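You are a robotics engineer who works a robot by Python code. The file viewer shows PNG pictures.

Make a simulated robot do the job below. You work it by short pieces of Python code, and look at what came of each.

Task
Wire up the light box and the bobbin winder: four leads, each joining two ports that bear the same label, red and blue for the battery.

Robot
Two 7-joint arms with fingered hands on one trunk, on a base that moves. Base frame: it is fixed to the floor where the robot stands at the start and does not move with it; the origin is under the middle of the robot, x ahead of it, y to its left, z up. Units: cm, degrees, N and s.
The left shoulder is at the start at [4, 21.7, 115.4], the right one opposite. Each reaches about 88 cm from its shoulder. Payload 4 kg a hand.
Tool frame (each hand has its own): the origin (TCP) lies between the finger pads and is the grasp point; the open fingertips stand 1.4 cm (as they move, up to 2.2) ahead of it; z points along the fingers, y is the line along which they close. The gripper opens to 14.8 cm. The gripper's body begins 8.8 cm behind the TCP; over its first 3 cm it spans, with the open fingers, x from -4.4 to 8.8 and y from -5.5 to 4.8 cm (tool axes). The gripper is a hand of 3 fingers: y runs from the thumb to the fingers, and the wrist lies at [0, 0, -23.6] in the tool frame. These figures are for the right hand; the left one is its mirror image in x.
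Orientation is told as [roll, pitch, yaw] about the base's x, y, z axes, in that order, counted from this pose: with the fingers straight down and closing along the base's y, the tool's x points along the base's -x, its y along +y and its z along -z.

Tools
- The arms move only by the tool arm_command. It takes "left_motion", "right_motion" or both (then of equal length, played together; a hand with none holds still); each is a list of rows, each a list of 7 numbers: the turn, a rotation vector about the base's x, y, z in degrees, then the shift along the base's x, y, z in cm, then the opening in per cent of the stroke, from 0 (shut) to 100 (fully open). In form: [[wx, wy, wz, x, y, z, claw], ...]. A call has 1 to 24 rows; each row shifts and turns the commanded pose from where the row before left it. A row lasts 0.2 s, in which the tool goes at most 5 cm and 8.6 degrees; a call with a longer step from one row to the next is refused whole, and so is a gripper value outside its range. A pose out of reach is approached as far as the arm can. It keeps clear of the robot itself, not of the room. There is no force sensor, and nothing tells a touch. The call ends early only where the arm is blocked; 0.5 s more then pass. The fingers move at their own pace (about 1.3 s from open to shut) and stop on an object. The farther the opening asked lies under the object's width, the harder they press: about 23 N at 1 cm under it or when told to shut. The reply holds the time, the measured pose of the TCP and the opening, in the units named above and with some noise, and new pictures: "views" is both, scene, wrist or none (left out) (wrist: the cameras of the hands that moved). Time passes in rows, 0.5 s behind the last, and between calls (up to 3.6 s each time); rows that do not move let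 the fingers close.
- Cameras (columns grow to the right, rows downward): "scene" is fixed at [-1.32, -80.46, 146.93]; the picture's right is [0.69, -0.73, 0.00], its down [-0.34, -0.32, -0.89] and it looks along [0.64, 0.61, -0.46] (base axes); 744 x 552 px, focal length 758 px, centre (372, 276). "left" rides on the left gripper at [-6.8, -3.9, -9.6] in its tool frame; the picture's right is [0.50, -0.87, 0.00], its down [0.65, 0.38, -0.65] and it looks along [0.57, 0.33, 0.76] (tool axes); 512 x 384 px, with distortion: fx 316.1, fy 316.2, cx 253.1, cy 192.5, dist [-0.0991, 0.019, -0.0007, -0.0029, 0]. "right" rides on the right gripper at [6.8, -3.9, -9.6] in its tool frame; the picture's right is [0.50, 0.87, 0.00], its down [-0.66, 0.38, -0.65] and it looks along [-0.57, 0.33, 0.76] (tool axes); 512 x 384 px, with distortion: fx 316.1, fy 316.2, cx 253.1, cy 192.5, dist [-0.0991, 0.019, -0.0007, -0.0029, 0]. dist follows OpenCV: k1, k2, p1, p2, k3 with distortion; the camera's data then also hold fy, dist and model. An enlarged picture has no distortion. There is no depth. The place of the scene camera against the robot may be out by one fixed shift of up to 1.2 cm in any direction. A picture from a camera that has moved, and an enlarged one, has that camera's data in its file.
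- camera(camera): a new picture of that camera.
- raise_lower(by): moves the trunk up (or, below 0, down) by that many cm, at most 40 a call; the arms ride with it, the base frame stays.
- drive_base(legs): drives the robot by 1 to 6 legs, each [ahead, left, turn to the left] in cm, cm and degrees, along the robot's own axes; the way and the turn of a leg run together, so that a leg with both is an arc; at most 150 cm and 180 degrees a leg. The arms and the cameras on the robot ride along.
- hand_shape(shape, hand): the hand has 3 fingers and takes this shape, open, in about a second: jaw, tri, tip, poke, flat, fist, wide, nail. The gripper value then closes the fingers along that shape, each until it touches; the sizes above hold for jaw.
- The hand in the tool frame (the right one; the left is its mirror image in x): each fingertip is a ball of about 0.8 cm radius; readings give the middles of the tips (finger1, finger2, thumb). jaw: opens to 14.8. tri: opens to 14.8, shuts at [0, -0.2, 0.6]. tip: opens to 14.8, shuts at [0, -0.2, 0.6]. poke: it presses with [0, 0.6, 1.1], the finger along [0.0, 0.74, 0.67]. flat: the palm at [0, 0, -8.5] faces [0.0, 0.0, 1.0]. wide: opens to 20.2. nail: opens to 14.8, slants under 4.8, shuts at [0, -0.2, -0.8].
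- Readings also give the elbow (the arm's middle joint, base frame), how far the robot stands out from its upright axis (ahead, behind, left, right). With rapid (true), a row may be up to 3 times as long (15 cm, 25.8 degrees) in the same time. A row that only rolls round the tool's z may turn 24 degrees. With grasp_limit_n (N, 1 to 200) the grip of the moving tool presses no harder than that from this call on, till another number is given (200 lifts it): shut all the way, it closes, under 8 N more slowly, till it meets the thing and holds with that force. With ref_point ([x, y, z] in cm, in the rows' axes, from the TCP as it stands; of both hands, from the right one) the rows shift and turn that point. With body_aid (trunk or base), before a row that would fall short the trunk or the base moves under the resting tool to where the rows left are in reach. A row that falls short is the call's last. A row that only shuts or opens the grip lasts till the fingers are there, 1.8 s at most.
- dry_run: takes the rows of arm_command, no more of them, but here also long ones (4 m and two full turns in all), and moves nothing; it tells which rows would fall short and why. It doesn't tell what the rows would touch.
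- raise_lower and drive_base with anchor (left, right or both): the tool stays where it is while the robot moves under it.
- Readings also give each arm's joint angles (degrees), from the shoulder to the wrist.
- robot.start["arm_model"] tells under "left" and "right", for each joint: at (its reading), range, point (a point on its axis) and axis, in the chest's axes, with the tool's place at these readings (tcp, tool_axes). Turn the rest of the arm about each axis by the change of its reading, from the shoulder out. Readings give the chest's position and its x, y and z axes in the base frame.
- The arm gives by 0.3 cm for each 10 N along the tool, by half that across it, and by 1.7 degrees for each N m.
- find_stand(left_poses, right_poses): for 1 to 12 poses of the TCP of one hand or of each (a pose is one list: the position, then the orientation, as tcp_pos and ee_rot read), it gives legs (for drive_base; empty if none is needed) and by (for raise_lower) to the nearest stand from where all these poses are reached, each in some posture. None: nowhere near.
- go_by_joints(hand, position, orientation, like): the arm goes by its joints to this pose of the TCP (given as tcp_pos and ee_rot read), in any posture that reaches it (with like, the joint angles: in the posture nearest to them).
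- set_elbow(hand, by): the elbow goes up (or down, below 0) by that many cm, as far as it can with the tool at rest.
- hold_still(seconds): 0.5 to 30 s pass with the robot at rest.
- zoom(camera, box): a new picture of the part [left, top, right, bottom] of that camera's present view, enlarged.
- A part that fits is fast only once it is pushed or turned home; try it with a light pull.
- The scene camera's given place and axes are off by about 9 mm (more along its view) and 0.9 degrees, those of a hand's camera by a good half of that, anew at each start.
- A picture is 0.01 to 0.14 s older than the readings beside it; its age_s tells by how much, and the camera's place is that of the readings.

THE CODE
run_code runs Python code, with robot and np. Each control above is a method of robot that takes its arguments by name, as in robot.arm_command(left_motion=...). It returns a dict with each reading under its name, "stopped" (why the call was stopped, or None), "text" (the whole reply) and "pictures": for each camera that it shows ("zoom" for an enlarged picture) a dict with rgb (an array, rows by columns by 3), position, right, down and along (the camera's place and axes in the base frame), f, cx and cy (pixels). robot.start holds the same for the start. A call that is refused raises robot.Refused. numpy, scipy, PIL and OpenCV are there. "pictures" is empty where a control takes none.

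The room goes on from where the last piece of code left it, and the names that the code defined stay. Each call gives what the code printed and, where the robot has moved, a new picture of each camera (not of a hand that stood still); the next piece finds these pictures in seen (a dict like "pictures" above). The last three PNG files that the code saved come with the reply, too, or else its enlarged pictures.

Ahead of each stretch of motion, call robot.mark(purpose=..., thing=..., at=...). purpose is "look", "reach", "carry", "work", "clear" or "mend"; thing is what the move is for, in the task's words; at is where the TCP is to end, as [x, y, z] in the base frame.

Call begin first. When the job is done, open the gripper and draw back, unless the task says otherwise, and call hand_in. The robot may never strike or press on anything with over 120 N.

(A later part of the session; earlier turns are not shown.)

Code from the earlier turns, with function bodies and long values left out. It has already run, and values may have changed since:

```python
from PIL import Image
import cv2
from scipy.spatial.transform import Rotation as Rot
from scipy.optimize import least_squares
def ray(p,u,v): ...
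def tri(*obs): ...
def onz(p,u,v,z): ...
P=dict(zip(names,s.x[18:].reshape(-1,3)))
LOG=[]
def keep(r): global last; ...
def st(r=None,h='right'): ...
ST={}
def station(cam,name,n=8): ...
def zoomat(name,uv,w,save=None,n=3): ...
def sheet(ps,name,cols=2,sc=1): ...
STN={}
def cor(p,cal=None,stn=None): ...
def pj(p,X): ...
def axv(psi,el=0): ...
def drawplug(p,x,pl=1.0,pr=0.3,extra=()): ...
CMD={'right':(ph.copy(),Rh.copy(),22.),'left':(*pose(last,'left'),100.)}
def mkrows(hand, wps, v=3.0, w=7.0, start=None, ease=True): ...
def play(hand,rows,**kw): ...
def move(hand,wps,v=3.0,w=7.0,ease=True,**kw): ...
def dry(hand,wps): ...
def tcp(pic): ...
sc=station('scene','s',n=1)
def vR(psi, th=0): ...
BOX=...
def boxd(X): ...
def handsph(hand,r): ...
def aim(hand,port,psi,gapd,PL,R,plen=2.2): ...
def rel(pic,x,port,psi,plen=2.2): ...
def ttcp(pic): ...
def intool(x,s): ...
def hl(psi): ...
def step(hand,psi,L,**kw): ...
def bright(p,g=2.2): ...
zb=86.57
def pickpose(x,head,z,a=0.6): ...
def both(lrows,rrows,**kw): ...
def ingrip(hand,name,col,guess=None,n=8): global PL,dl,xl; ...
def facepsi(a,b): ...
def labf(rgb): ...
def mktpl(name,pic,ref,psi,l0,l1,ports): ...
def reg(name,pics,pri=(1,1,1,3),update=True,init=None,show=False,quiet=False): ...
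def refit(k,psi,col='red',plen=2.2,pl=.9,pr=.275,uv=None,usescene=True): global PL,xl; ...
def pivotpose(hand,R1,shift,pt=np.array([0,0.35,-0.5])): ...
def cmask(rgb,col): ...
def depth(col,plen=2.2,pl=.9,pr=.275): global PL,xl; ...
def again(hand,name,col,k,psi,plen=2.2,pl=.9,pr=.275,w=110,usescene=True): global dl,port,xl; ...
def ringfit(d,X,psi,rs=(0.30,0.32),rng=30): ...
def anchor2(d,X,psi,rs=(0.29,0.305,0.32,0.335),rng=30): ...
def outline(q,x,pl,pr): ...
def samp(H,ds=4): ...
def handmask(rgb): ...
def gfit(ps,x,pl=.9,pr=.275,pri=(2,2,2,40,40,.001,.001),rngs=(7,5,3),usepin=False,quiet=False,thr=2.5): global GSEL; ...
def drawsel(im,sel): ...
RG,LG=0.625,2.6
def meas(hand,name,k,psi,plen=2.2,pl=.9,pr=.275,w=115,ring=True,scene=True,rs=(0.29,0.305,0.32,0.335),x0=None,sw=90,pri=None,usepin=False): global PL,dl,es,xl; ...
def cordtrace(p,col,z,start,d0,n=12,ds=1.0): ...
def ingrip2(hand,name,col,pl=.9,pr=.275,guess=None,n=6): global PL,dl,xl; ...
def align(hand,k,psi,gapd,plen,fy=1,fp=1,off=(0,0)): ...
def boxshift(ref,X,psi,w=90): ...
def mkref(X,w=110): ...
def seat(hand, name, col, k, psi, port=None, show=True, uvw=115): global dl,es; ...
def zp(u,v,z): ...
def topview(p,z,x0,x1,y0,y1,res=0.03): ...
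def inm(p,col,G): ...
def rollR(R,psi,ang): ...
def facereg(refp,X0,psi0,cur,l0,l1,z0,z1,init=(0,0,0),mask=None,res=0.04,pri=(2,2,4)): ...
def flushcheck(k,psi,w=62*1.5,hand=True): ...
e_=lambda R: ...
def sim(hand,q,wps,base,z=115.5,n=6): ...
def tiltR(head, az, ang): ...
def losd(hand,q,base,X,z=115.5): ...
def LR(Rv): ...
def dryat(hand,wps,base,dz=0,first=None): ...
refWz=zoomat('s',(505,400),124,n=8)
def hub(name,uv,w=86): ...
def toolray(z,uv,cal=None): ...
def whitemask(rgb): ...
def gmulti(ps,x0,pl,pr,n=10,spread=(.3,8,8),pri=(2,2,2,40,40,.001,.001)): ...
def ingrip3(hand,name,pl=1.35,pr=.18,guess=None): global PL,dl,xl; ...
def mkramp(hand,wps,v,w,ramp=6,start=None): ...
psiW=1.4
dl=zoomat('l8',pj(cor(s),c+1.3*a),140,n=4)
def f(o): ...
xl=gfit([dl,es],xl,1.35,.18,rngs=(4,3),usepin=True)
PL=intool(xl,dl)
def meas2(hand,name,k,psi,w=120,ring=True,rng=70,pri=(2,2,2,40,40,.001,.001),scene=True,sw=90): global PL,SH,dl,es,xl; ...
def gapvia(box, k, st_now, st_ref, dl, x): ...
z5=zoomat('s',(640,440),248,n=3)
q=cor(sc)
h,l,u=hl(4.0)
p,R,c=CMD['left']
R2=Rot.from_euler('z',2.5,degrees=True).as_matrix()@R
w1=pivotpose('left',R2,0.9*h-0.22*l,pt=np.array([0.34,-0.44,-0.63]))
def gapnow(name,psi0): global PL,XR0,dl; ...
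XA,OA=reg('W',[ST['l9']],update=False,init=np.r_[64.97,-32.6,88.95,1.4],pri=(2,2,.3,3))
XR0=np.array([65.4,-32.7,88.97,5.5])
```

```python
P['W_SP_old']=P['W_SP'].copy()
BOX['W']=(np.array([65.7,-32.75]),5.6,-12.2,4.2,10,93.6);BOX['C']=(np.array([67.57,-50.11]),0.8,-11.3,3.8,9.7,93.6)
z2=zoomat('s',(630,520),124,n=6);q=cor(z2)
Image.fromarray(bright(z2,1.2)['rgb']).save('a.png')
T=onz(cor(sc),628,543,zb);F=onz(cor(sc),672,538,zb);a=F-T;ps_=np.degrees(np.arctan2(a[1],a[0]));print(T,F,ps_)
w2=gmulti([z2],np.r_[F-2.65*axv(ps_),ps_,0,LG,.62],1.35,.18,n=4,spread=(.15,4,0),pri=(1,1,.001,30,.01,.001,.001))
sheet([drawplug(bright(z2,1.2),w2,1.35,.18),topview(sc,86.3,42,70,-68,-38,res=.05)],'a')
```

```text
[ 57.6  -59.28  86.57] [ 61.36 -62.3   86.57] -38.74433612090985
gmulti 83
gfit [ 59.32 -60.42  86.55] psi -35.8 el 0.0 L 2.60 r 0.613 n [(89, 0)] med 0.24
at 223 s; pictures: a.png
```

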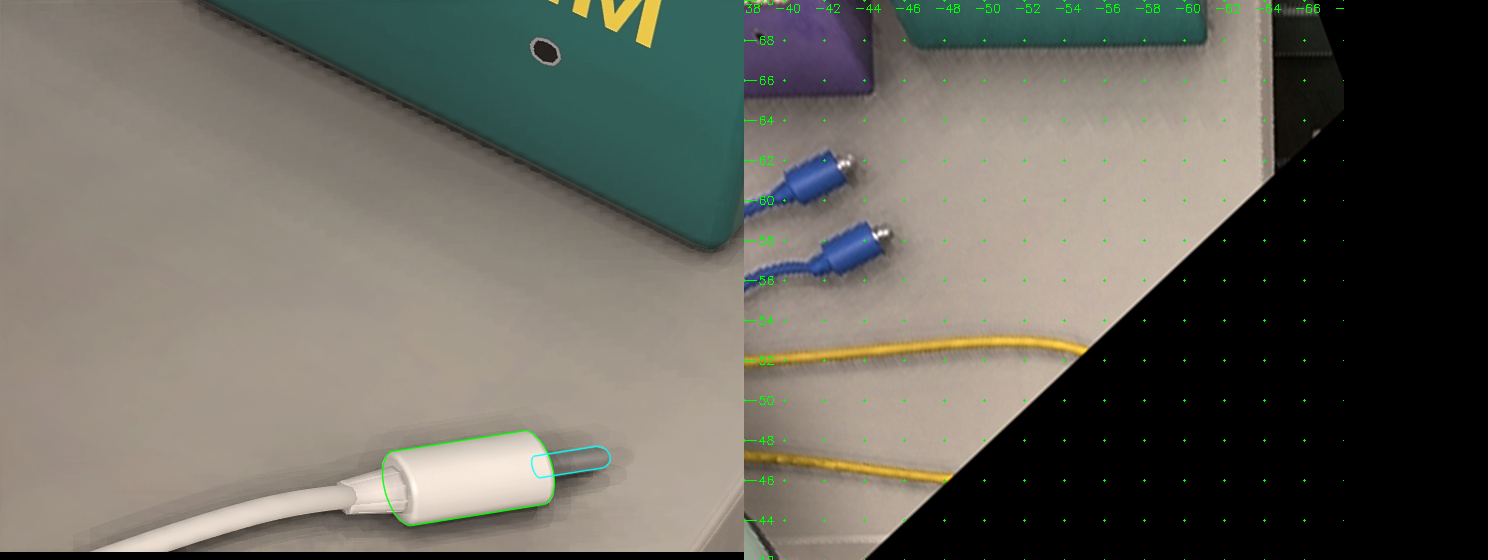

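```python
q=cor(z2);cord=np.array([onz(q,u_,v_,z_) for u_,v_,z_ in[(343,497,86.56),(310,498,86.45),(270,505,86.3),(200,523,86.2),(120,551,86.17)]]);print(cord)
for dh in(20,27,33,-20):
    head=w2[3]+dh;g=pickpose(w2,head,85.75,0.9);h,l,u=hl(head);print(dh,g,[(round(float((X-g)@h),2),round(float((X-g)@l),2)) for X in cord])
head=w2[3]+28;g=pickpose(w2,head,85.75,0.9)
p,R,c=CMD['left'];h,l,u=hl(5.8)
lw=[(p-2.2*h+3.4*u,R,16),(np.array([54,-28,99.]),LR(vR(15,12)),16),(np.array([52,10,104.]),LR(vR(10,5)),16)]
dry('left',lw)
dry('right',[(np.array([36,-50,95.]),vR(-10,0),16),(g+[-3,1,8.5],vR(head,0),16),(g,vR(head,0),16),(np.array([60,-51,89]),vR(10,8),0),(np.array([64.2,-50,88.3]),vR(8,12),0)])
```

```text
[[ 57.43 -59.06  86.56]
 [ 57.12 -58.62  86.45]
 [ 56.65 -58.14  86.3 ]
 [ 55.55 -57.42  86.2 ]
 [ 54.08 -56.71  86.17]]
20 [ 56.88 -58.94  85.75] [(0.56, 0.03), (0.15, 0.38), (-0.44, 0.71), (-1.69, 1.1), (-3.3, 1.38)]
27 [ 56.86 -59.02  85.75] [(0.57, 0.05), (0.2, 0.44), (-0.34, 0.84), (-1.54, 1.38), (-3.1, 1.85)]
33 [ 56.85 -59.09  85.75] [(0.57, 0.06), (0.25, 0.49), (-0.25, 0.94), (-1.38, 1.61), (-2.88, 2.24)]
-20 [ 57.15 -58.56  85.75] [(0.57, -0.05), (0.03, -0.05), (-0.63, -0.17), (-1.84, -0.68), (-3.25, -1.5)]
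every row is in reach
left fingertips at the last pose, as now bent (base frame): [[51.4, 9.8, 104.8], [52.4, 9.2, 105.0], [52.2, 11.1, 104.9]]
every row is in reach
right fingertips at the last pose, as now bent (base frame): [[64.8, -48.3, 89.4], [65.3, -51.6, 89.4], [62.3, -50.3, 88.8]]
at 223 s; pictures: scene
```

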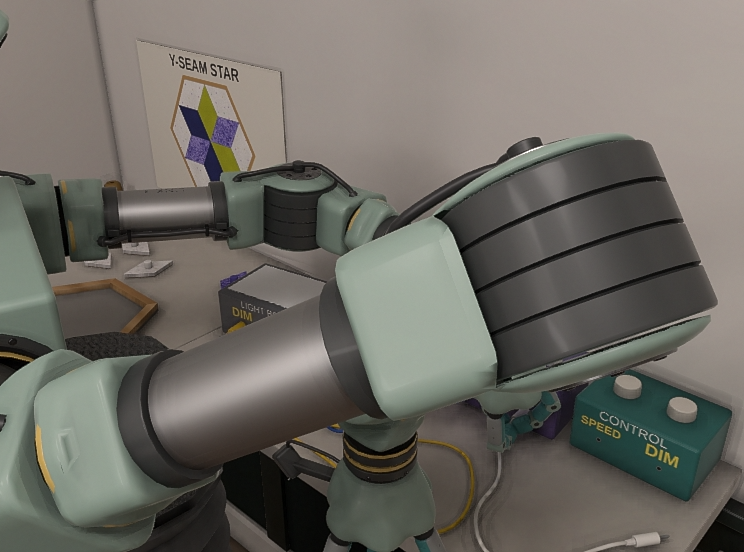

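```python
head=w2[3]+22;Rg=vR(head,0);g=pickpose(w2,head,85.75,0.9)
p,R,c=CMD['left'];h,l,u=hl(5.8)
l0=[[0,0,0,0,0,0,9],[0,0,0,*map(float,-0.25*h+0.4*u),13],[0,0,0,*map(float,-0.6*h+1.1*u),16],[0,0,0,*map(float,-1.4*h+1.9*u),16]]
p1=p-2.25*h+3.4*u
robot.mark(purpose='clear',thing='white lead',at=[52,10,104])
play('left',l0)
lr=mkrows('left',[(np.array([54,-28,99.]),LR(vR(15,12)),16),(np.array([52,10,104.]),LR(vR(10,5)),16)],v=4,w=6)
rr=mkrows('right',[(np.array([35,-49,95.]),vR(-12,0),16),(np.array([48,-57,95.5]),vR(head,0),16),(g+[0,0,8.4],Rg,16)],v=2.2,w=6)
print(len(lr),len(rr))
robot.mark(purpose='reach',thing='white lead',at=list(map(float,g)))
both(lr,rr);print([l_ for l_ in last['text'].split('\n') if 'short' in l_])
s=station('right','r70',n=2)
dA=zoomat('r70',pj(cor(s),w2[:3]-1.0*axv(w2[3])),150,n=4)
sheet([drawplug(bright(dA,1.2),w2,1.35,.18,[w2[:3]-2.33*axv(w2[3])])],'a',cols=1,sc=1.8)
```

```text
t 224.9 stopped None [60.32, -41.31, 91.76] [-6.5, 17.3, 167.4] w 2.18 [[-1.65, 1.02, -0.89], [1.67, 0.89, -0.75], [-0.04, -1.82, -0.81]] q [90.8, -4.5, -93.1, 75.1, -143.1, 112.6, 139.0] el [52.94, -14.19, 115.49] chest [10.51, -17.23, 115.11]
  meas-cmd [-0.2  -0.08 -0.03] [ 0.06  0.2  -0.11]
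17 16
t 229.7 stopped None [51.89, 10.06, 104.12] [-2.5, 4.3, 159.9] w 2.18 [[-1.65, 1.02, -0.89], [1.67, 0.89, -0.75], [0.03, -2.03, -0.77]] q [111.8, 81.3, -84.8, 132.7, -124.4, 134.8, 91.1] el [39.02, 34.02, 118.61] chest [10.61, -16.95, 115.21]
t 229.7 stopped None [57.05, -59.02, 94.22] [-0.2, 0.1, -103.8] w 2.27 [[1.71, 0.98, -0.77], [-1.68, 1.02, -0.82], [0.03, -1.92, -0.81]] q [109.8, 34.6, -121.0, 79.9, 136.2, -88.9, 60.1] el [30.21, -65.77, 124.6] chest [10.61, -16.95, 115.21]
[]
r70 pos [ 54.74 -51.68 103.91] sd [0. 0. 0.] rot sd [0. 0. 0.]
at 230 s; pictures: scene, right, left, a.png
```

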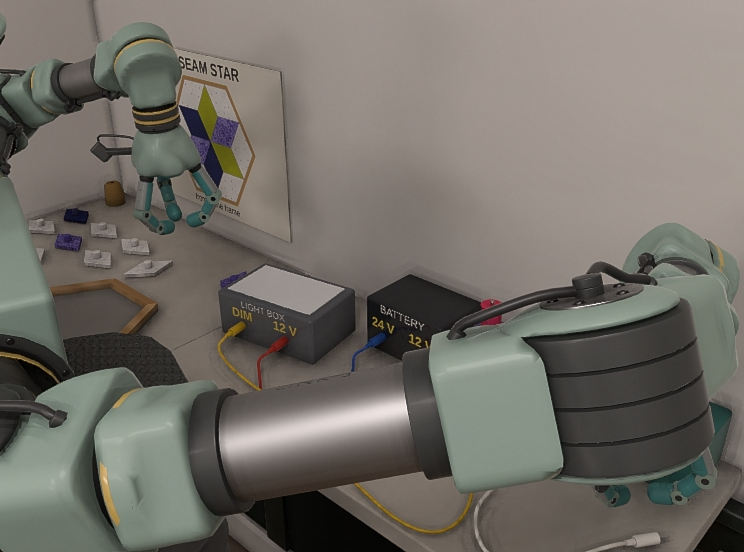

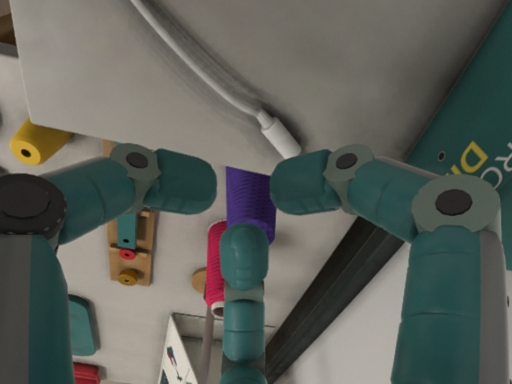

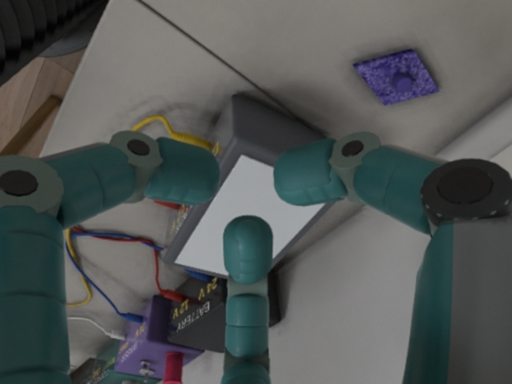

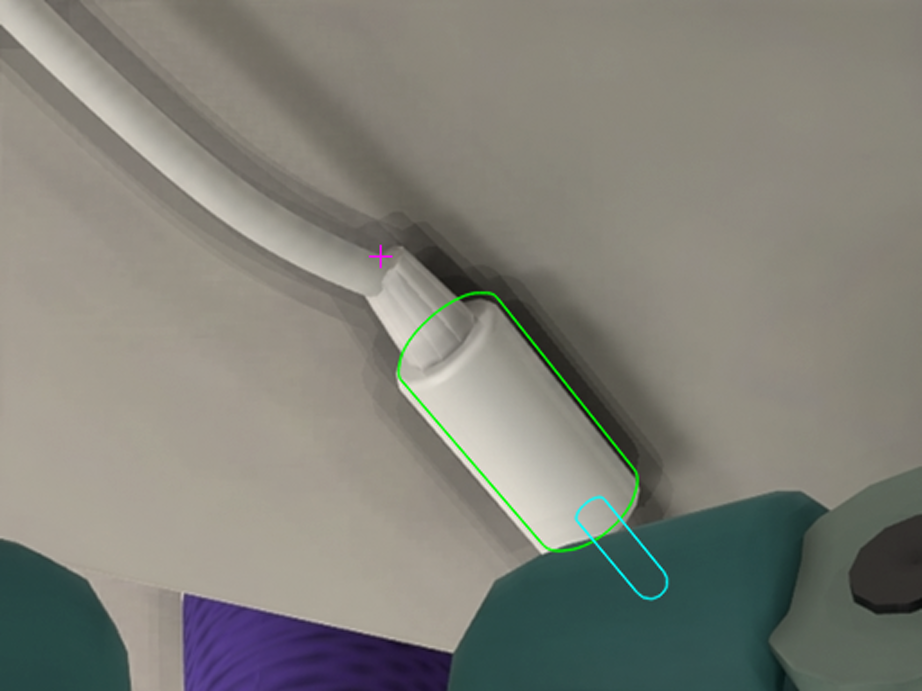

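```python
z2=zoomat('s',(610,520),124,n=6)
w2h=gfit([dA],w2,1.35,.18,pri=(1,1,.001,30,.01,.001,.001),rngs=(10,5,3))
print('shift',w2h[:3]-w2[:3]);STN['r70']=np.r_[w2[:3]-w2h[:3],0,0,0]
def centre(p,u0,u1,du,vfun,hw=40):
    g=cv2.GaussianBlur(p['rgb'].astype(np.float32).mean(2),(0,0),1.5);out=[]
    for u_ in range(u0,u1,du):
        v0=int(vfun(u_));lo=max(v0-hw,0);col=g[lo:v0+hw,u_];th=(col.max()+np.median(col))/2*0.93;i=col.argmax();a=b=i
        while a>0 and col[a]>th:a-=1
        while b<len(col)-1 and col[b]>th:b+=1
        out.append((u_,lo+(a+b)/2))
    return np.array(out)
ch=centre(dA,10,200,15,lambda u_:np.interp(u_,[0,100,200],[8,100,150]),30)
off=int((630-610)*6);cs=centre(z2,230,455,5,lambda u_:np.interp(u_-off,[110,200,280,343],[551,523,503,497]),22)
q1,q2=cor(dA),cor(z2);h,l,u=hl(head)
for uv in ch[::-1]:
    R_=[tri((q1,*uv),(q2,*c_)) for c_ in cs];X,e_=min(R_,key=lambda r_:max(r_[1]));print(X,e_,'ahead %.2f left %.2f'%((X-g)@h,(X-g)@l))
im=dA['rgb'].copy();im2=z2['rgb'].copy();drawsel(im,[ch]);drawsel(im2,[cs]);sheet([im,im2],'a')
```

```text
gfit [ 59.36 -60.52  86.55] psi -35.9 el 0.0 L 2.60 r 0.627 n [(70, 0)] med 0.03
shift [ 0.04 -0.1   0.  ]
[ 57.03 -59.03  86.8 ] [0.04, 0.04] ahead 0.17 left -0.03
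[ 56.75 -58.95  86.91] [0.02, 0.02] ahead -0.12 left -0.02
[ 56.48 -58.86  87.  ] [0.01, 0.01] ahead -0.40 left 0.01
[ 56.19 -58.73  87.08] [0.01, 0.01] ahead -0.72 left 0.06
[ 55.9  -58.6   87.13] [0.01, 0.01] ahead -1.03 left 0.12
[ 55.62 -58.47  87.18] [0.02, 0.02] ahead -1.33 left 0.17
[ 55.34 -58.34  87.2 ] [0.01, 0.01] ahead -1.63 left 0.24
[ 55.07 -58.2   87.2 ] [0.01, 0.01] ahead -1.93 left 0.31
[ 54.8  -58.05  87.2 ] [0.0, 0.0] ahead -2.23 left 0.39
[ 54.54 -57.91  87.21] [0.0, 0.0] ahead -2.52 left 0.46
[ 54.28 -57.76  87.2 ] [0.02, 0.02] ahead -2.81 left 0.54
[ 54.01 -57.63  87.17] [0.02, 0.02] ahead -3.09 left 0.61
[ 53.74 -57.45  87.2 ] [0.02, 0.02] ahead -3.40 left 0.72
at 230 s; pictures: a.png
```

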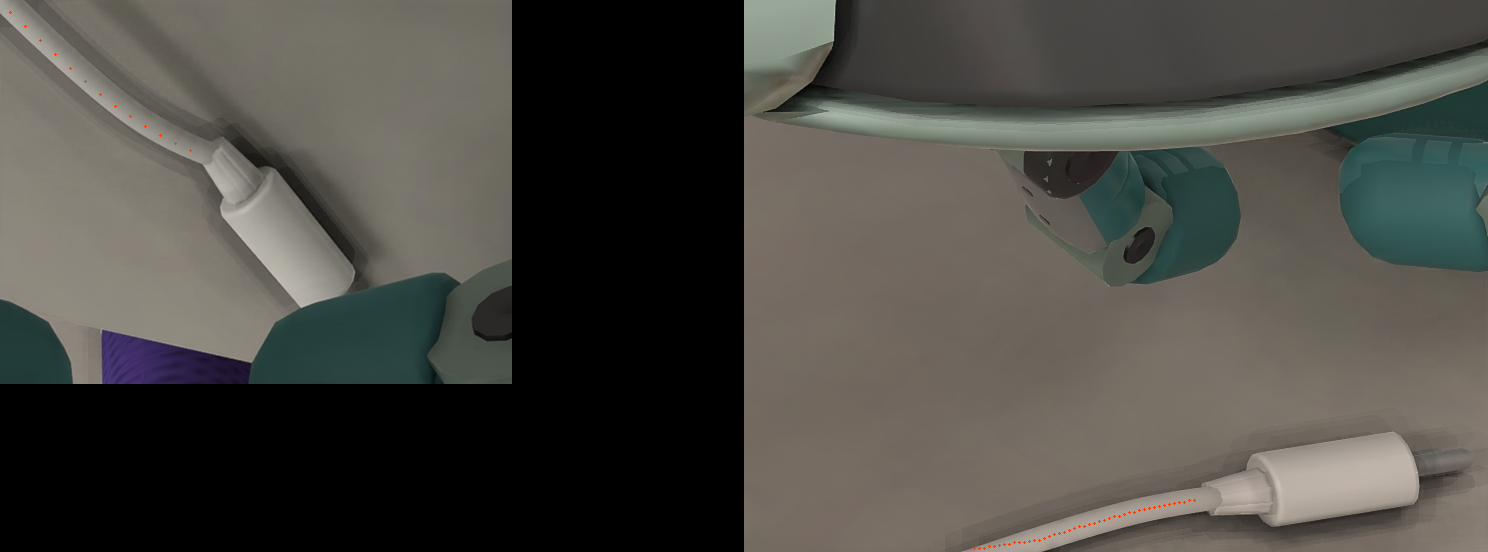

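```python
wq=w2h.copy();off=np.array([-0.12,0.05,0])
ha=wq[3]+38;ga=pickpose(wq,ha,0,1.0)-0.2*hl(ha)[1]+off
head=wq[3]+20;Rg=vR(head,0);g=pickpose(wq,head,85.75,0.9)+off
wps=[(ga+[0,0,88.6],vR(ha,0),16),(ga+[0,0,86.9],vR(ha,0),16),(g+[0,0,0.7],Rg,16),(g,Rg,16)]
rows=mkrows('right',wps[:1],v=1.8,w=5,ease=False)+mkrows('right',wps[1:],v=0.7,w=6,ease=False,start=wps[0])
play('right',rows)
s=station('right','r71',n=1)
sheet([bright(zoomat('r71',(262,190),220,n=2),1.3),bright(zoomat('s',(625,520),110,n=3),1.3)],'a',sc=1.2)
```

```text
t 232.3 stopped None [56.87, -59.17, 86.04] [-0.1, -0.1, -105.8] w 2.29 [[1.71, 0.98, -0.77], [-1.68, 1.02, -0.82], [0.03, -1.92, -0.81]] q [100.5, 34.6, -120.2, 79.5, 126.6, -80.7, 60.9] el [31.19, -66.02, 119.31] chest [10.6, -16.94, 115.21]
  meas-cmd [ 0.07 -0.18  0.29] [-0.07  0.12  0.07]
r71 pos [ 54.81 -51.48  95.55] sd [0. 0. 0.] rot sd [0. 0. 0.]
at 232 s; pictures: scene, right, a.png
```

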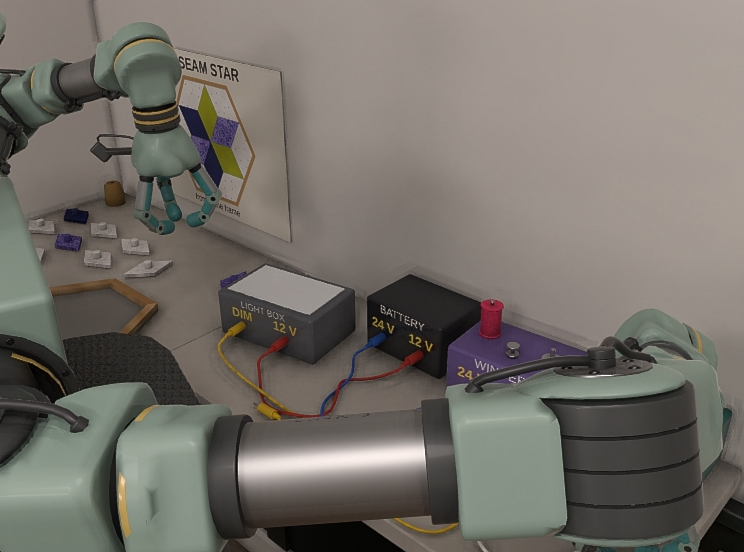

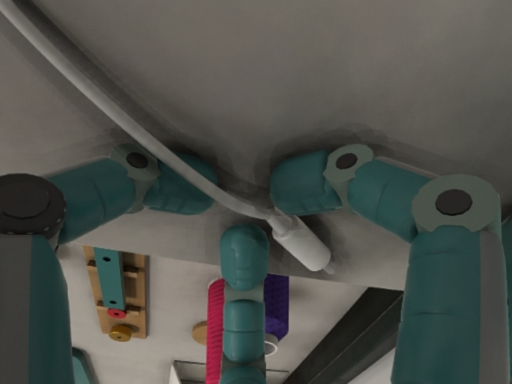

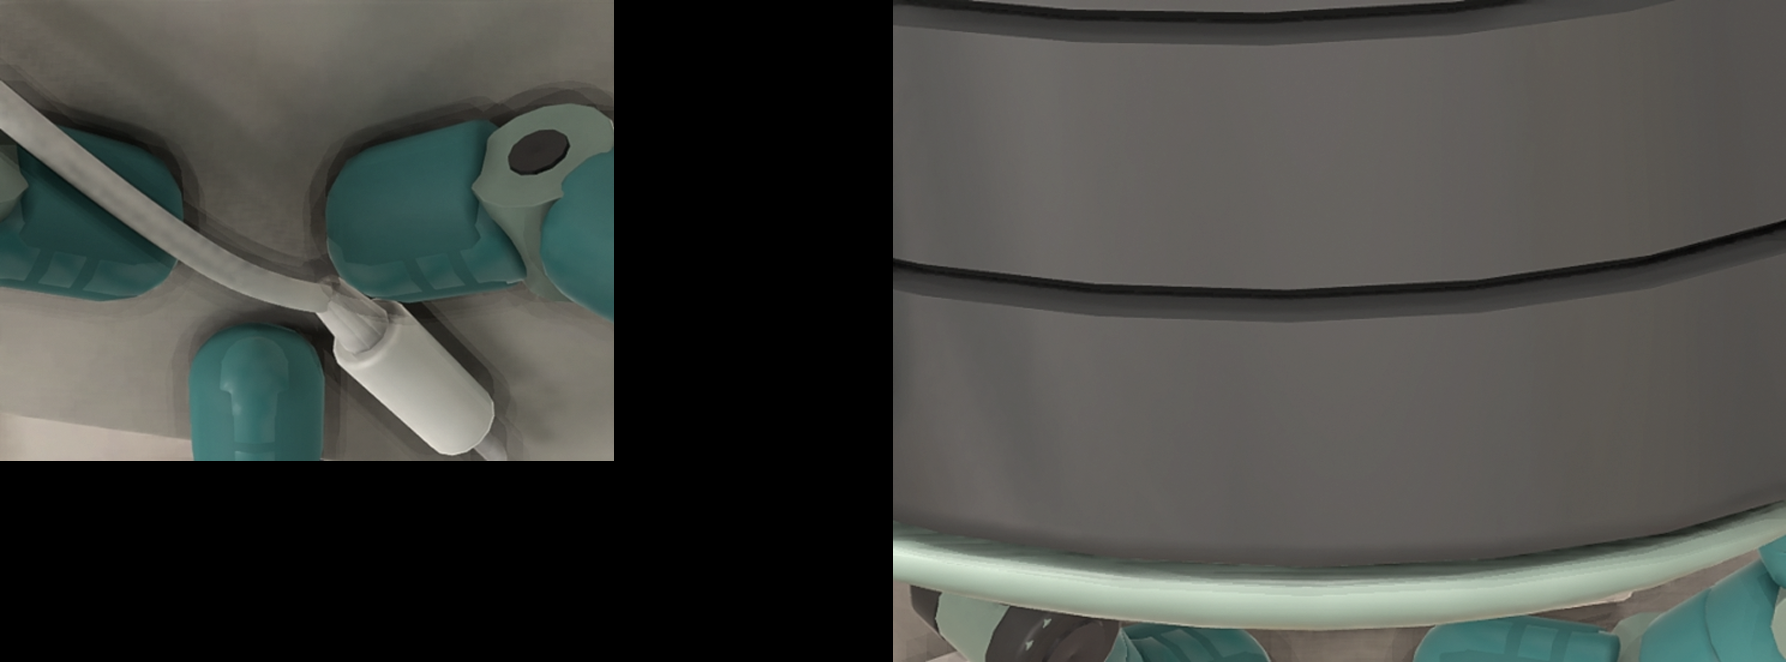

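```python
dA=zoomat('r71',(290,235),120,n=4);q=cor(dA)
x=gmulti([dA],np.r_[wq[:3]+0.4*axv(wq[3]),wq[3:]],1.35,.18,n=6,spread=(.2,5,3),pri=(2,2,.05,40,5,.001,.001));c_,a_=intool(x,ST['r71'])
sheet([drawplug(bright(dA,1.2),x,1.35,.18,[x[:3]-2.33*axv(x[3],x[4])])],'a',cols=1,sc=1.5)
```

```text
gmulti 126
gfit [ 59.36 -60.22  86.72] psi -37.9 el -0.2 L 2.60 r 0.610 n [(134, 0)] med 0.01
tool: centre [-0.33  2.86 -0.77] axis [-0.38  0.93  0.  ] tail [ 0.54  0.7  -0.77] pin tip [-1.16  4.9  -0.76]
at 232 s; pictures: a.png
```

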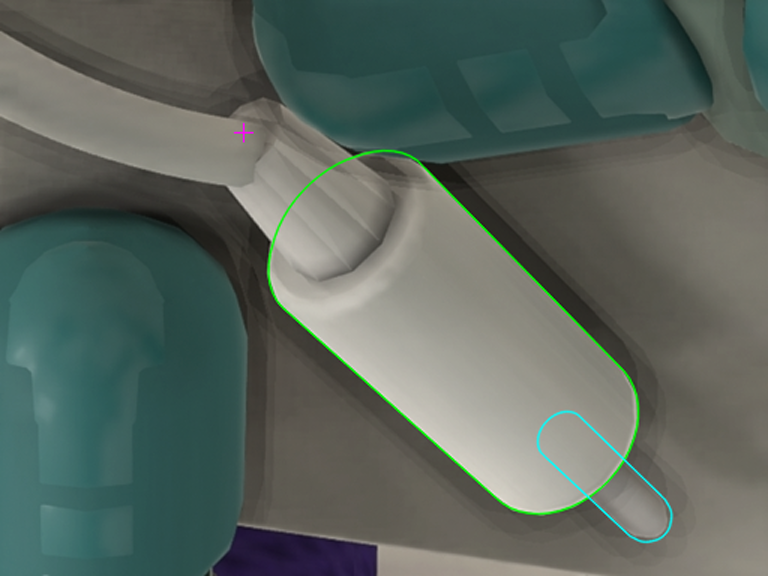

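```python
p,R,c=CMD['right'];h,l,u=hl(head);R2=vR(head+5,0)
rows=mkrows('right',[(p+0.35*h+0.15*l+[0,0,0.08],R2,14)],v=0.3,w=3,ease=False)+[[0,0,0,0,0,-0.05,0]]+[[0]*7]*3
play('right',rows,grasp_limit_n=5)
robot.mark(purpose='carry',thing='white lead',at=[61,-50,88.4])
step('right',0,[(0,0,.5),(0,0,.7),(0,0.2,.8),(0,0.4,.7)])
im=ingrip3('right','r72');sheet([im],'a',cols=1,sc=1.4)
```

```text
t 234.8 stopped None [57.39, -59.07, 86.01] [-0.3, 0.1, -100.9] w 0.01 [[0.98, 0.59, -0.82], [-0.5, 0.27, -0.76], [-0.01, -0.66, -0.81]] q [99.6, 34.3, -118.8, 78.2, 126.8, -81.8, 55.7] el [31.45, -65.9, 119.21] chest [10.59, -16.93, 115.21]
  meas-cmd [ 0.22 -0.13  0.23] [ 0.15  0.28 -0.03]
t 236.2 stopped None [57.36, -58.46, 88.58] [-0.3, 0.0, -100.9] w 0.01 [[0.98, 0.59, -0.82], [-0.5, 0.27, -0.76], [-0.01, -0.66, -0.81]] q [103.1, 33.9, -120.0, 79.4, 129.7, -83.3, 56.9] el [31.82, -65.69, 121.09] chest [10.61, -16.93, 115.25]
  meas-cmd [ 0.19 -0.12  0.1 ] [ 0.06  0.29 -0.03]
r72 pos [ 54.8  -51.21  98.19] sd [0. 0. 0.] rot sd [0. 0. 0.]
gmulti 72
gfit [ 59.86 -60.15  88.84] psi -45.3 el -10.1 L 2.60 r 0.618 n [(89, 0)] med 0.28
tool: centre [-1.03  2.78 -0.29] axis [-0.56  0.81  0.17] tail [ 0.27  0.88 -0.69] pin tip [-2.25  4.57  0.09]
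virtual [-1.03  2.78 -0.29] yaw in grip 34.3 sag 9.9
at 236 s; pictures: scene, right, a.png
```

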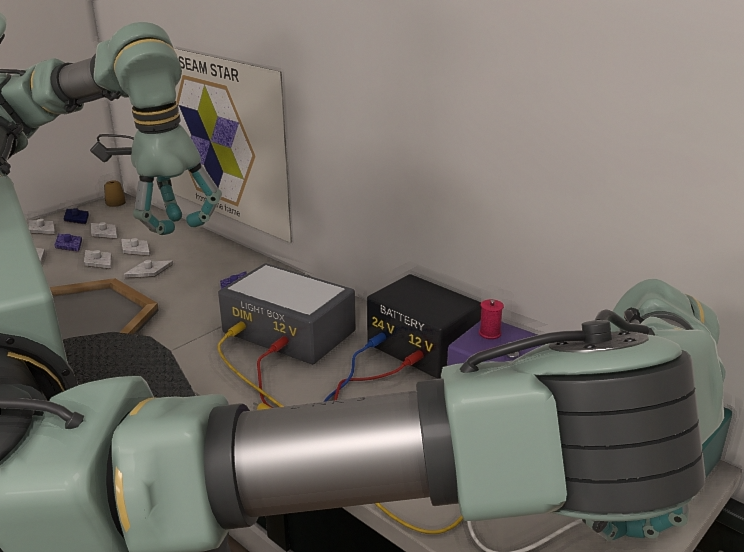

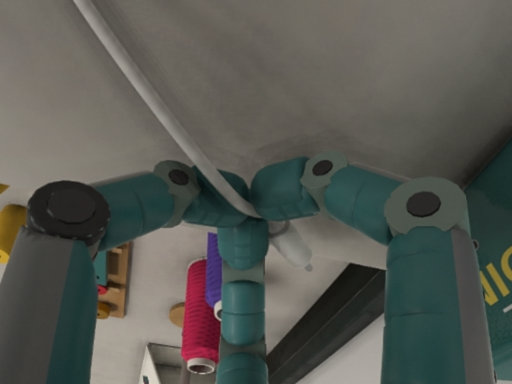

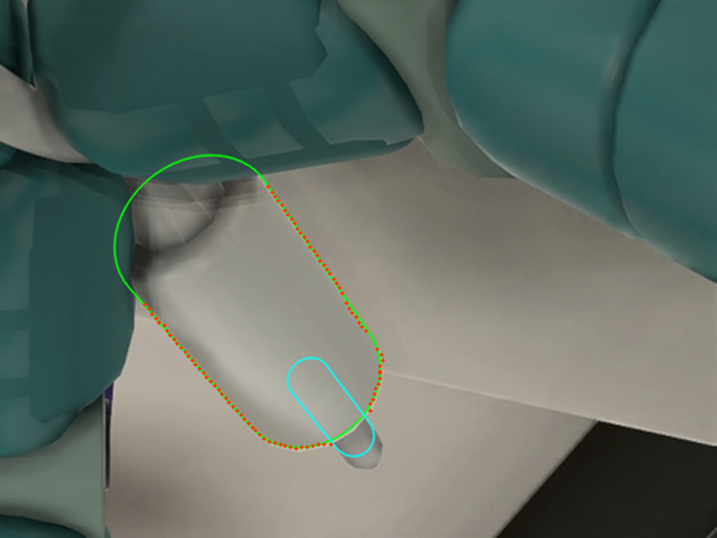

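```python
best=None
for dps,del_ in[(0,0),(3,3),(5,6),(7,8)]:
    x=xl.copy();x[3]+=dps;x[4]+=del_
    x=gfit([dl],x,1.35,.18,rngs=(12,8,5,3),usepin=True,thr=1.5)
    if best is None or len(GSEL[0][1])>best[0]:best=(len(GSEL[0][1]),x)
xl=gfit([dl],best[1],1.35,.18,rngs=(4,3),usepin=True,thr=1.5);PL=intool(xl,ST['r72']);print('yaw %.1f sag %.1f'%(np.degrees(np.arctan2(-PL[1][0],PL[1][1])),np.degrees(np.arcsin(PL[1][2]))))
sheet([drawsel(drawplug(bright(dl,1.2),xl,1.35,.18),GSEL[0]),bright(zoomat('r72',(250,205),120,n=3),1.3)],'a',sc=1.4)
def Rfor(PL,psi,roll=0):
    a=PL[1];yw=np.degrees(np.arctan2(-a[0],a[1]));R=vR(psi+yw,0);R=Rot.from_rotvec(np.cross(R@a,axv(psi))/np.linalg.norm(np.cross(R@a,axv(psi)))*np.arccos((R@a)@axv(psi))).as_matrix()@R
    return rollR(R,psi,roll)
psiC=0.8;S=handsph('right',0.85)
for roll in(0,-10,10):
    R1=Rfor(PL,psiC,roll)
    print(roll,[{k:round(float((d-S[:,3]).min()),2) for k,d in boxd(aim('right',P['C_SP'],psiC,gp,PL,R1,2.65)+S[:,:3]@R1.T).items() if k in'WC'} for gp in(0.3,-0.6,-1.35)])
```

```text
gfit [ 59.75 -60.03  88.88] psi -43.1 el -5.2 L 2.60 r 0.618 n [(94, 19)] med 0.27
gfit [ 59.74 -60.03  88.88] psi -43.1 el -5.1 L 2.60 r 0.618 n [(94, 20)] med 0.27
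gfit [ 59.75 -60.03  88.88] psi -43.1 el -5.3 L 2.60 r 0.618 n [(94, 19)] med 0.26
gfit [ 59.74 -60.03  88.88] psi -43.1 el -5.1 L 2.60 r 0.618 n [(94, 19)] med 0.29
gfit [ 59.74 -60.03  88.88] psi -43.1 el -5.1 L 2.60 r 0.618 n [(93, 20)] med 0.28
tool: centre [-0.93  2.64 -0.32] axis [-0.53  0.84  0.09] tail [ 0.31  0.67 -0.52] pin tip [-2.1   4.49 -0.13]
yaw 32.2 sag 4.9
0 [{'W': 4.58, 'C': 0.41}, {'W': 3.69, 'C': -0.49}, {'W': 2.95, 'C': -1.24}]
-10 [{'W': 4.53, 'C': 0.41}, {'W': 3.64, 'C': -0.49}, {'W': 2.89, 'C': -1.22}]
10 [{'W': 4.71, 'C': 0.41}, {'W': 3.84, 'C': -0.49}, {'W': 3.13, 'C': -1.24}]
at 236 s; pictures: a.png
```

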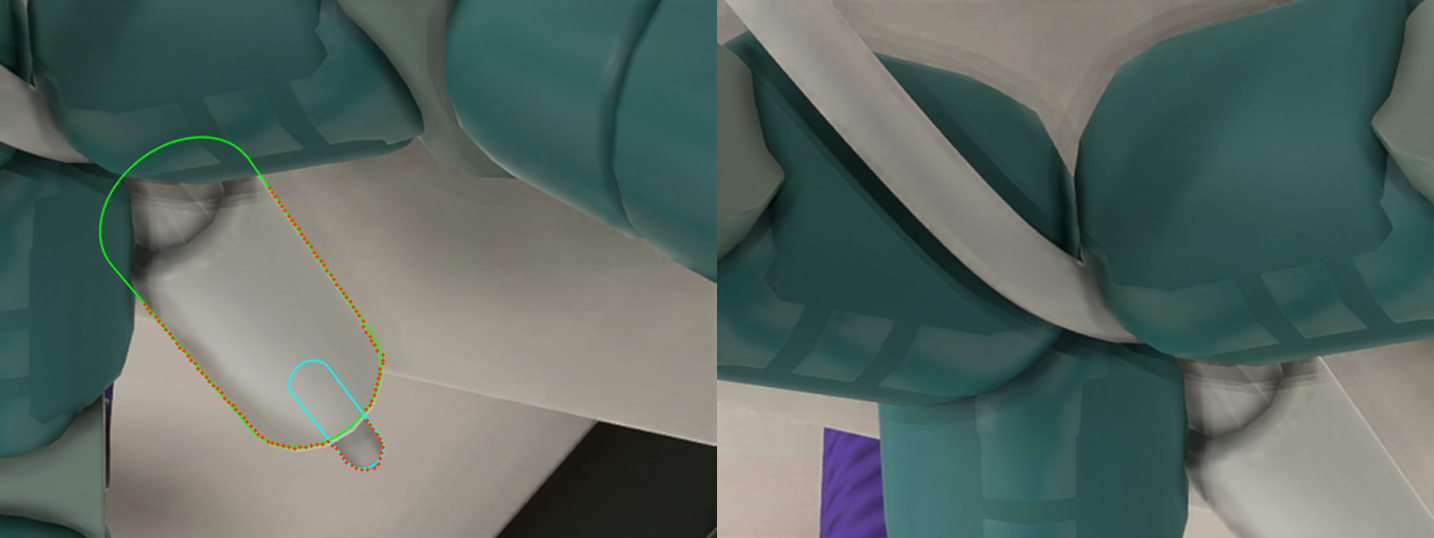

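```python
R1=vR(psiC+26,9);tgt=aim('right',P['C_SP'],psiC,2.0,PL,R1,2.65)+[-0.15,0.12,-0.05];print(tgt)
move('right',[(np.array([58.2,-54.5,89.0]),vR(8,5),0),(tgt,R1,0)],v=1.2,w=4.5)
r=keep(robot.set_elbow(hand='right',by=9));st(r,'right')
SH=np.zeros(3)
s=station('right','r73',n=2);p,R=tcp(s);c=p+R@PL[0];a=R@PL[1]
dl=zoomat('r73',pj(cor(s),c+1.5*a),150,n=4);es=zoomat('s',pj(cor(sc),P['C_SP']-2.5*axv(psiC)),100,n=5)
x=np.r_[c,np.degrees(np.arctan2(a[1],a[0])),np.degrees(np.arcsin(a[2])),LG,RG]
sheet([drawplug(bright(dl,1.2),x,1.35,.18,[P['C_SP']]),drawplug(bright(es,1.3),x,1.35,.18,[P['C_SP']])],'a',sc=1.2)
```

```text
[ 60.08 -50.09  88.04]
t 238.8 stopped None [60.16, -50.28, 88.11] [9.1, 0.2, -63.4] w 0.01 [[0.98, 0.59, -0.82], [-0.5, 0.27, -0.76], [-0.01, -0.66, -0.81]] q [97.7, 32.3, -109.7, 87.3, 118.0, -77.6, 30.8] el [32.77, -64.87, 118.63] chest [10.61, -16.92, 115.25]
  meas-cmd [ 0.08 -0.19  0.07] [ 0.22  0.   -0.2 ]
t 240.5 stopped None [60.18, -50.23, 88.14] [9.2, 0.2, -63.4] w 0.01 [[0.98, 0.59, -0.82], [-0.5, 0.27, -0.76], [-0.01, -0.66, -0.81]] q [115.3, 20.4, -144.2, 87.4, 136.7, -48.8, 11.1] el [34.73, -59.28, 128.14] chest [10.62, -16.92, 115.19]
r73 pos [ 52.36 -46.57  97.18] sd [0. 0. 0.] rot sd [0. 0. 0.]
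at 241 s; pictures: scene, right, a.png
```

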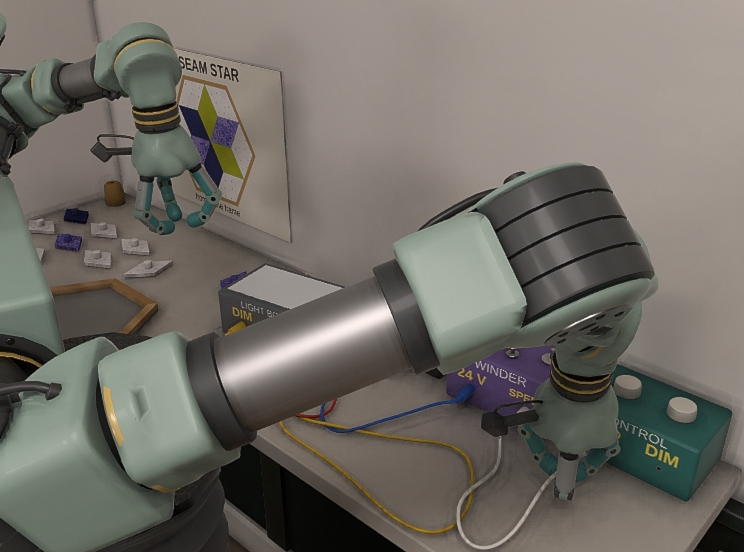

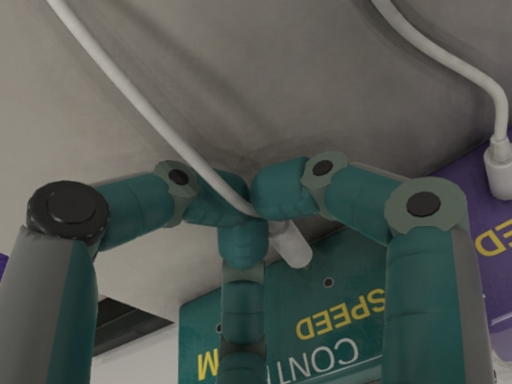

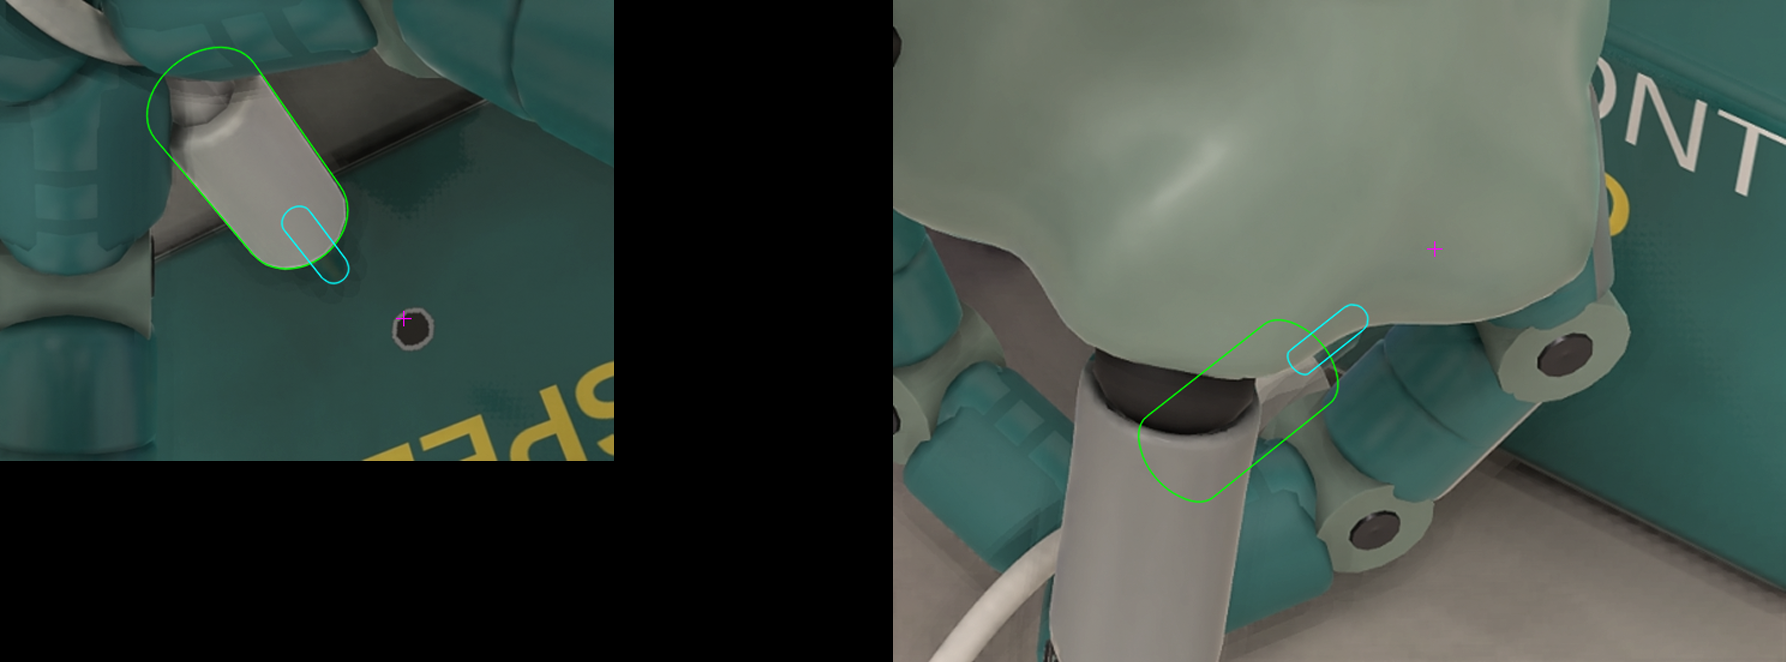

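```python
_hm=handmask
def handmask(rgb): return np.zeros(rgb.shape[:2],np.uint8) if NOMASK else _hm(rgb)
NOMASK=True
def anchorC(name,d1,prior=np.zeros(3),sd=0.25,both_=True):
    STN.pop(name,None);obs=[]
    b=ringfit(d1,P['C_SP']-prior,psiC,rs=(.265,),rng=40);obs.append((d1,b[2],P['C_SP']));print('SP',b)
    if both_:
        z=zoomat(name,pj(cor(ST[name]),P['C_DIM']-prior),86,n=4);b=ringfit(z,P['C_DIM']-prior,psiC,rs=(.265,),rng=45);print('DIM',b)
        if b[0]>8: obs.append((z,b[2],P['C_DIM']))
    def f(o):
        r=[(o-prior)/sd]
        for p_,uv,X in obs:
            oo,d=ray(cor(p_),*uv);v=X-(oo+o);r.append((v-d*(v@d))/(0.005 if X is P['C_SP'] else 0.04))
        return np.concatenate(r)
    s_=least_squares(f,prior);print('offset',s_.x,s_.fun.round(1));STN[name]=np.r_[s_.x,0,0,0];return s_.x
SH=anchorC('r73',dl)
x[:3]+=SH
xl=gfit([dl],np.r_[x[:5],LG,.618],1.35,.18,rngs=(6,4,3),usepin=True,thr=1.5);rel(dl,xl,P['C_SP'],psiC,2.65);PL=intool(xl,dl)
es=zoomat('s',pj(cor(sc),P['C_SP']-2.5*axv(psiC)),124,n=8);uv=np.int32(pj(cor(es),xl[:3]+1.5*axv(xl[3])))
crop=lambda im:cv2.resize(im[uv[1]-64:uv[1]+64,uv[0]-85:uv[0]+85],None,fx=3,fy=3,interpolation=cv2.INTER_CUBIC)
sheet([drawsel(drawplug(bright(dl,1.2),xl,1.35,.18,[P['C_SP']]),GSEL[0]),crop(drawplug(bright(es,1.5),xl,1.35,.18)),crop(bright(es,1.5)['rgb'])],'a',cols=3,sc=1.2)
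```

```text
SP (np.float32(29.984259), 0.265, array([343.52, 273.59]))
DIM (np.float32(19.935993), 0.265, array([277.38, 199.2 ]))
offset [-0.2  -0.03 -0.08] [-0.8 -0.1 -0.3 -0.   0.  -0.1  0.1 -0.2  0.5]
gfit [ 62.69 -49.92  88.99] psi -6.5 el 0.6 L 2.60 r 0.618 n [(87, 11)] med 0.23
tip rel port: ahead -2.24 left -0.08 up 0.07 | yaw -7.3 pitch 0.6
tool: centre [-0.91  2.63 -0.38] axis [-0.55  0.83  0.12] tail [ 0.36  0.7  -0.65] pin tip [-2.11  4.45 -0.11]
at 241 s; pictures: a.png
```

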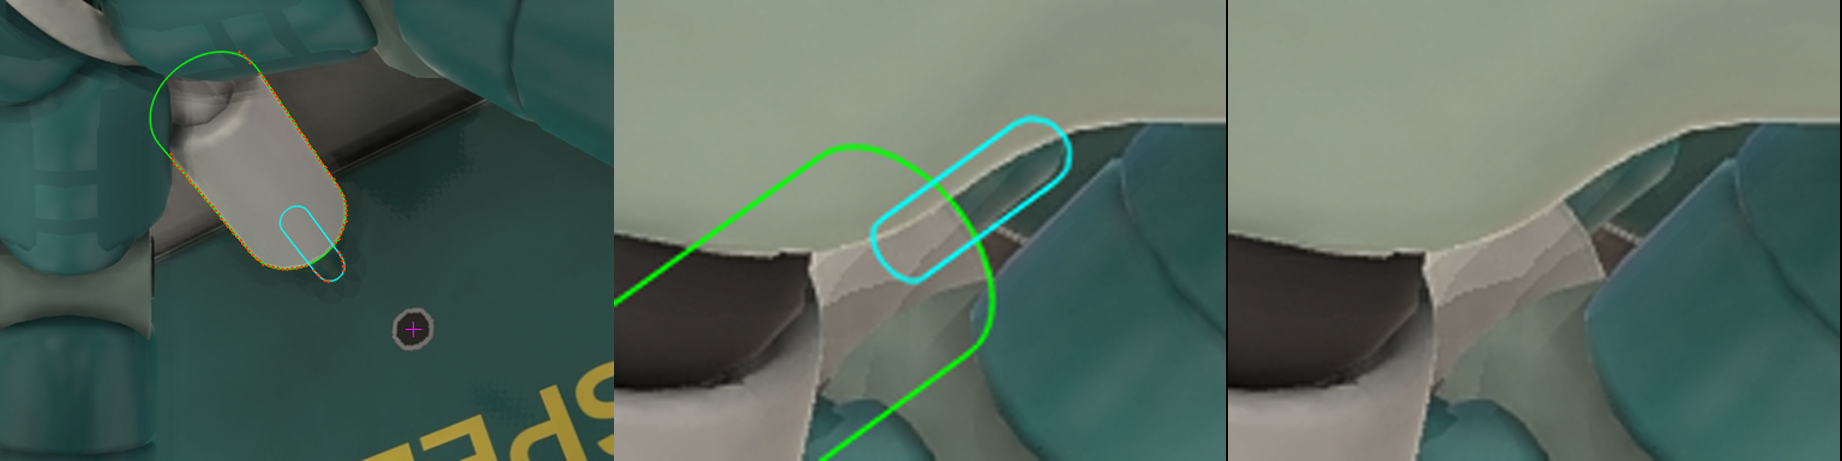

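```python
def alignto(hand,k,psi,gapd,yaw,pitch,plen=2.65,off=(0,0)):
    h,l,u=hl(psi);a=axv(xl[3],xl[4]);tip=xl[:3]+plen*a;a1=axv(psi+yaw,pitch);Q=Rot.from_rotvec(np.cross(a,a1)).as_matrix()
    p,R,c=CMD[hand];return (P[k]-gapd*h+off[0]*l+off[1]*u+Q@(p-tip),Q@R,c)
w1=alignto('right','C_SP',psiC,0.25,-6.5,5.5);h,l,u=hl(psiC);print(w1[0]-CMD['right'][0])
err_=ttcp(dl)[0]-CMD['right'][0];S=handsph('right',0.85)
print([round(float((boxd(w1[0]+err_+d_*h+S[:,:3]@w1[1].T)['C']-S[:,3]).min()),2) for d_ in(0,0.5,1.0,1.6)])
robot.mark(purpose='work',thing='white lead',at=[64,-50.1,88.3])
move('right',[w1],v=0.5,w=1.5,ease=False)
def measC(name,k='C_SP',ring=True,pri=(2,2,2,40,40,.001,.001),w=115,col=None):
    global dl,xl,es,PL,SH
    s=station('right',name,n=2);p,R=tcp(s);a=R@PL[1];c=p+R@PL[0]
    dl=zoomat(name,pj(cor(s),c+1.3*a),w,n=5)
    if ring: SH=anchorC(name,dl,prior=SH,sd=0.1) if k=='C_SP' else anchorD(name,dl,prior=SH,sd=0.1)
    else: STN[name]=np.r_[SH,0,0,0]
    x=np.r_[c+SH,np.degrees(np.arctan2(a[1],a[0])),np.degrees(np.arcsin(a[2])),LG,.618]
    x=gmulti([dl],x,1.35,.18,n=4,spread=(.08,3,3),pri=pri);x=gfit([dl],x,1.35,.18,pri=pri,rngs=(4,3),usepin=ring,thr=1.5);e=rel(dl,x,P[k],psiC,2.65);xl=x;PL=intool(x,dl);print('tcp-cmd',ttcp(dl)[0]-CMD['right'][0])
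    es=zoomat('s',pj(cor(sc),P[k]-1.5*axv(psiC)),124,n=8);uv=np.int32(pj(cor(es),xl[:3]+1.0*axv(xl[3])))
    crop=lambda im:cv2.resize(im[uv[1]-96:uv[1]+96,uv[0]-128:uv[0]+128],None,fx=2,fy=2,interpolation=cv2.INTER_CUBIC)
    sheet([drawsel(drawplug(bright(dl,1.2),xl,1.35,.18,[P[k]]),GSEL[0]),crop(drawplug(bright(es,1.5),xl,1.35,.18,[P[k]])),crop(bright(es,1.5)['rgb'])],'a',cols=3,sc=1.2)
    return e
e=measC('r74')
```

```text
[ 2.09  0.02 -0.51]
[1.12, 0.62, 0.12, -0.48]
t 242.1 stopped None [62.29, -50.18, 87.64] [12.9, -2.7, -62.7] w 0.01 [[0.98, 0.59, -0.82], [-0.5, 0.27, -0.76], [-0.01, -0.66, -0.81]] q [111.6, 22.8, -138.0, 86.8, 125.0, -48.6, 17.0] el [34.56, -60.69, 125.75] chest [10.62, -16.91, 115.23]
  meas-cmd [ 0.11 -0.11  0.11] [-0.06  0.15 -0.21]
r74 pos [ 53.71 -46.55  95.9 ] sd [0. 0. 0.] rot sd [0. 0. 0.]
SP (np.float32(20.02957), 0.265, array([299.16, 253.44]))
DIM (np.float32(30.0), 0.265, array([255.83, 185.67]))
offset [-0.19  0.03 -0.04] [ 0.1  0.5  0.5 -0.   0.1 -0.   0.1 -0.2  0.5]
gmulti 106
gfit [ 64.73 -49.84  88.69] psi -5.8 el 6.4 L 2.60 r 0.618 n [(107, 0)] med 0.10
gfit [ 64.74 -49.84  88.69] psi -5.9 el 5.8 L 2.60 r 0.618 n [(111, 19)] med 0.22
tip rel port: ahead -0.20 left -0.00 up 0.01 | yaw -6.7 pitch 5.8
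tool: centre [-0.93  2.62 -0.35] axis [-0.55  0.83  0.11] tail [ 0.35  0.69 -0.62] pin tip [-2.14  4.44 -0.1 ]
tcp-cmd [-0.04 -0.12  0.19]
at 242 s; pictures: scene, right, a.png
```

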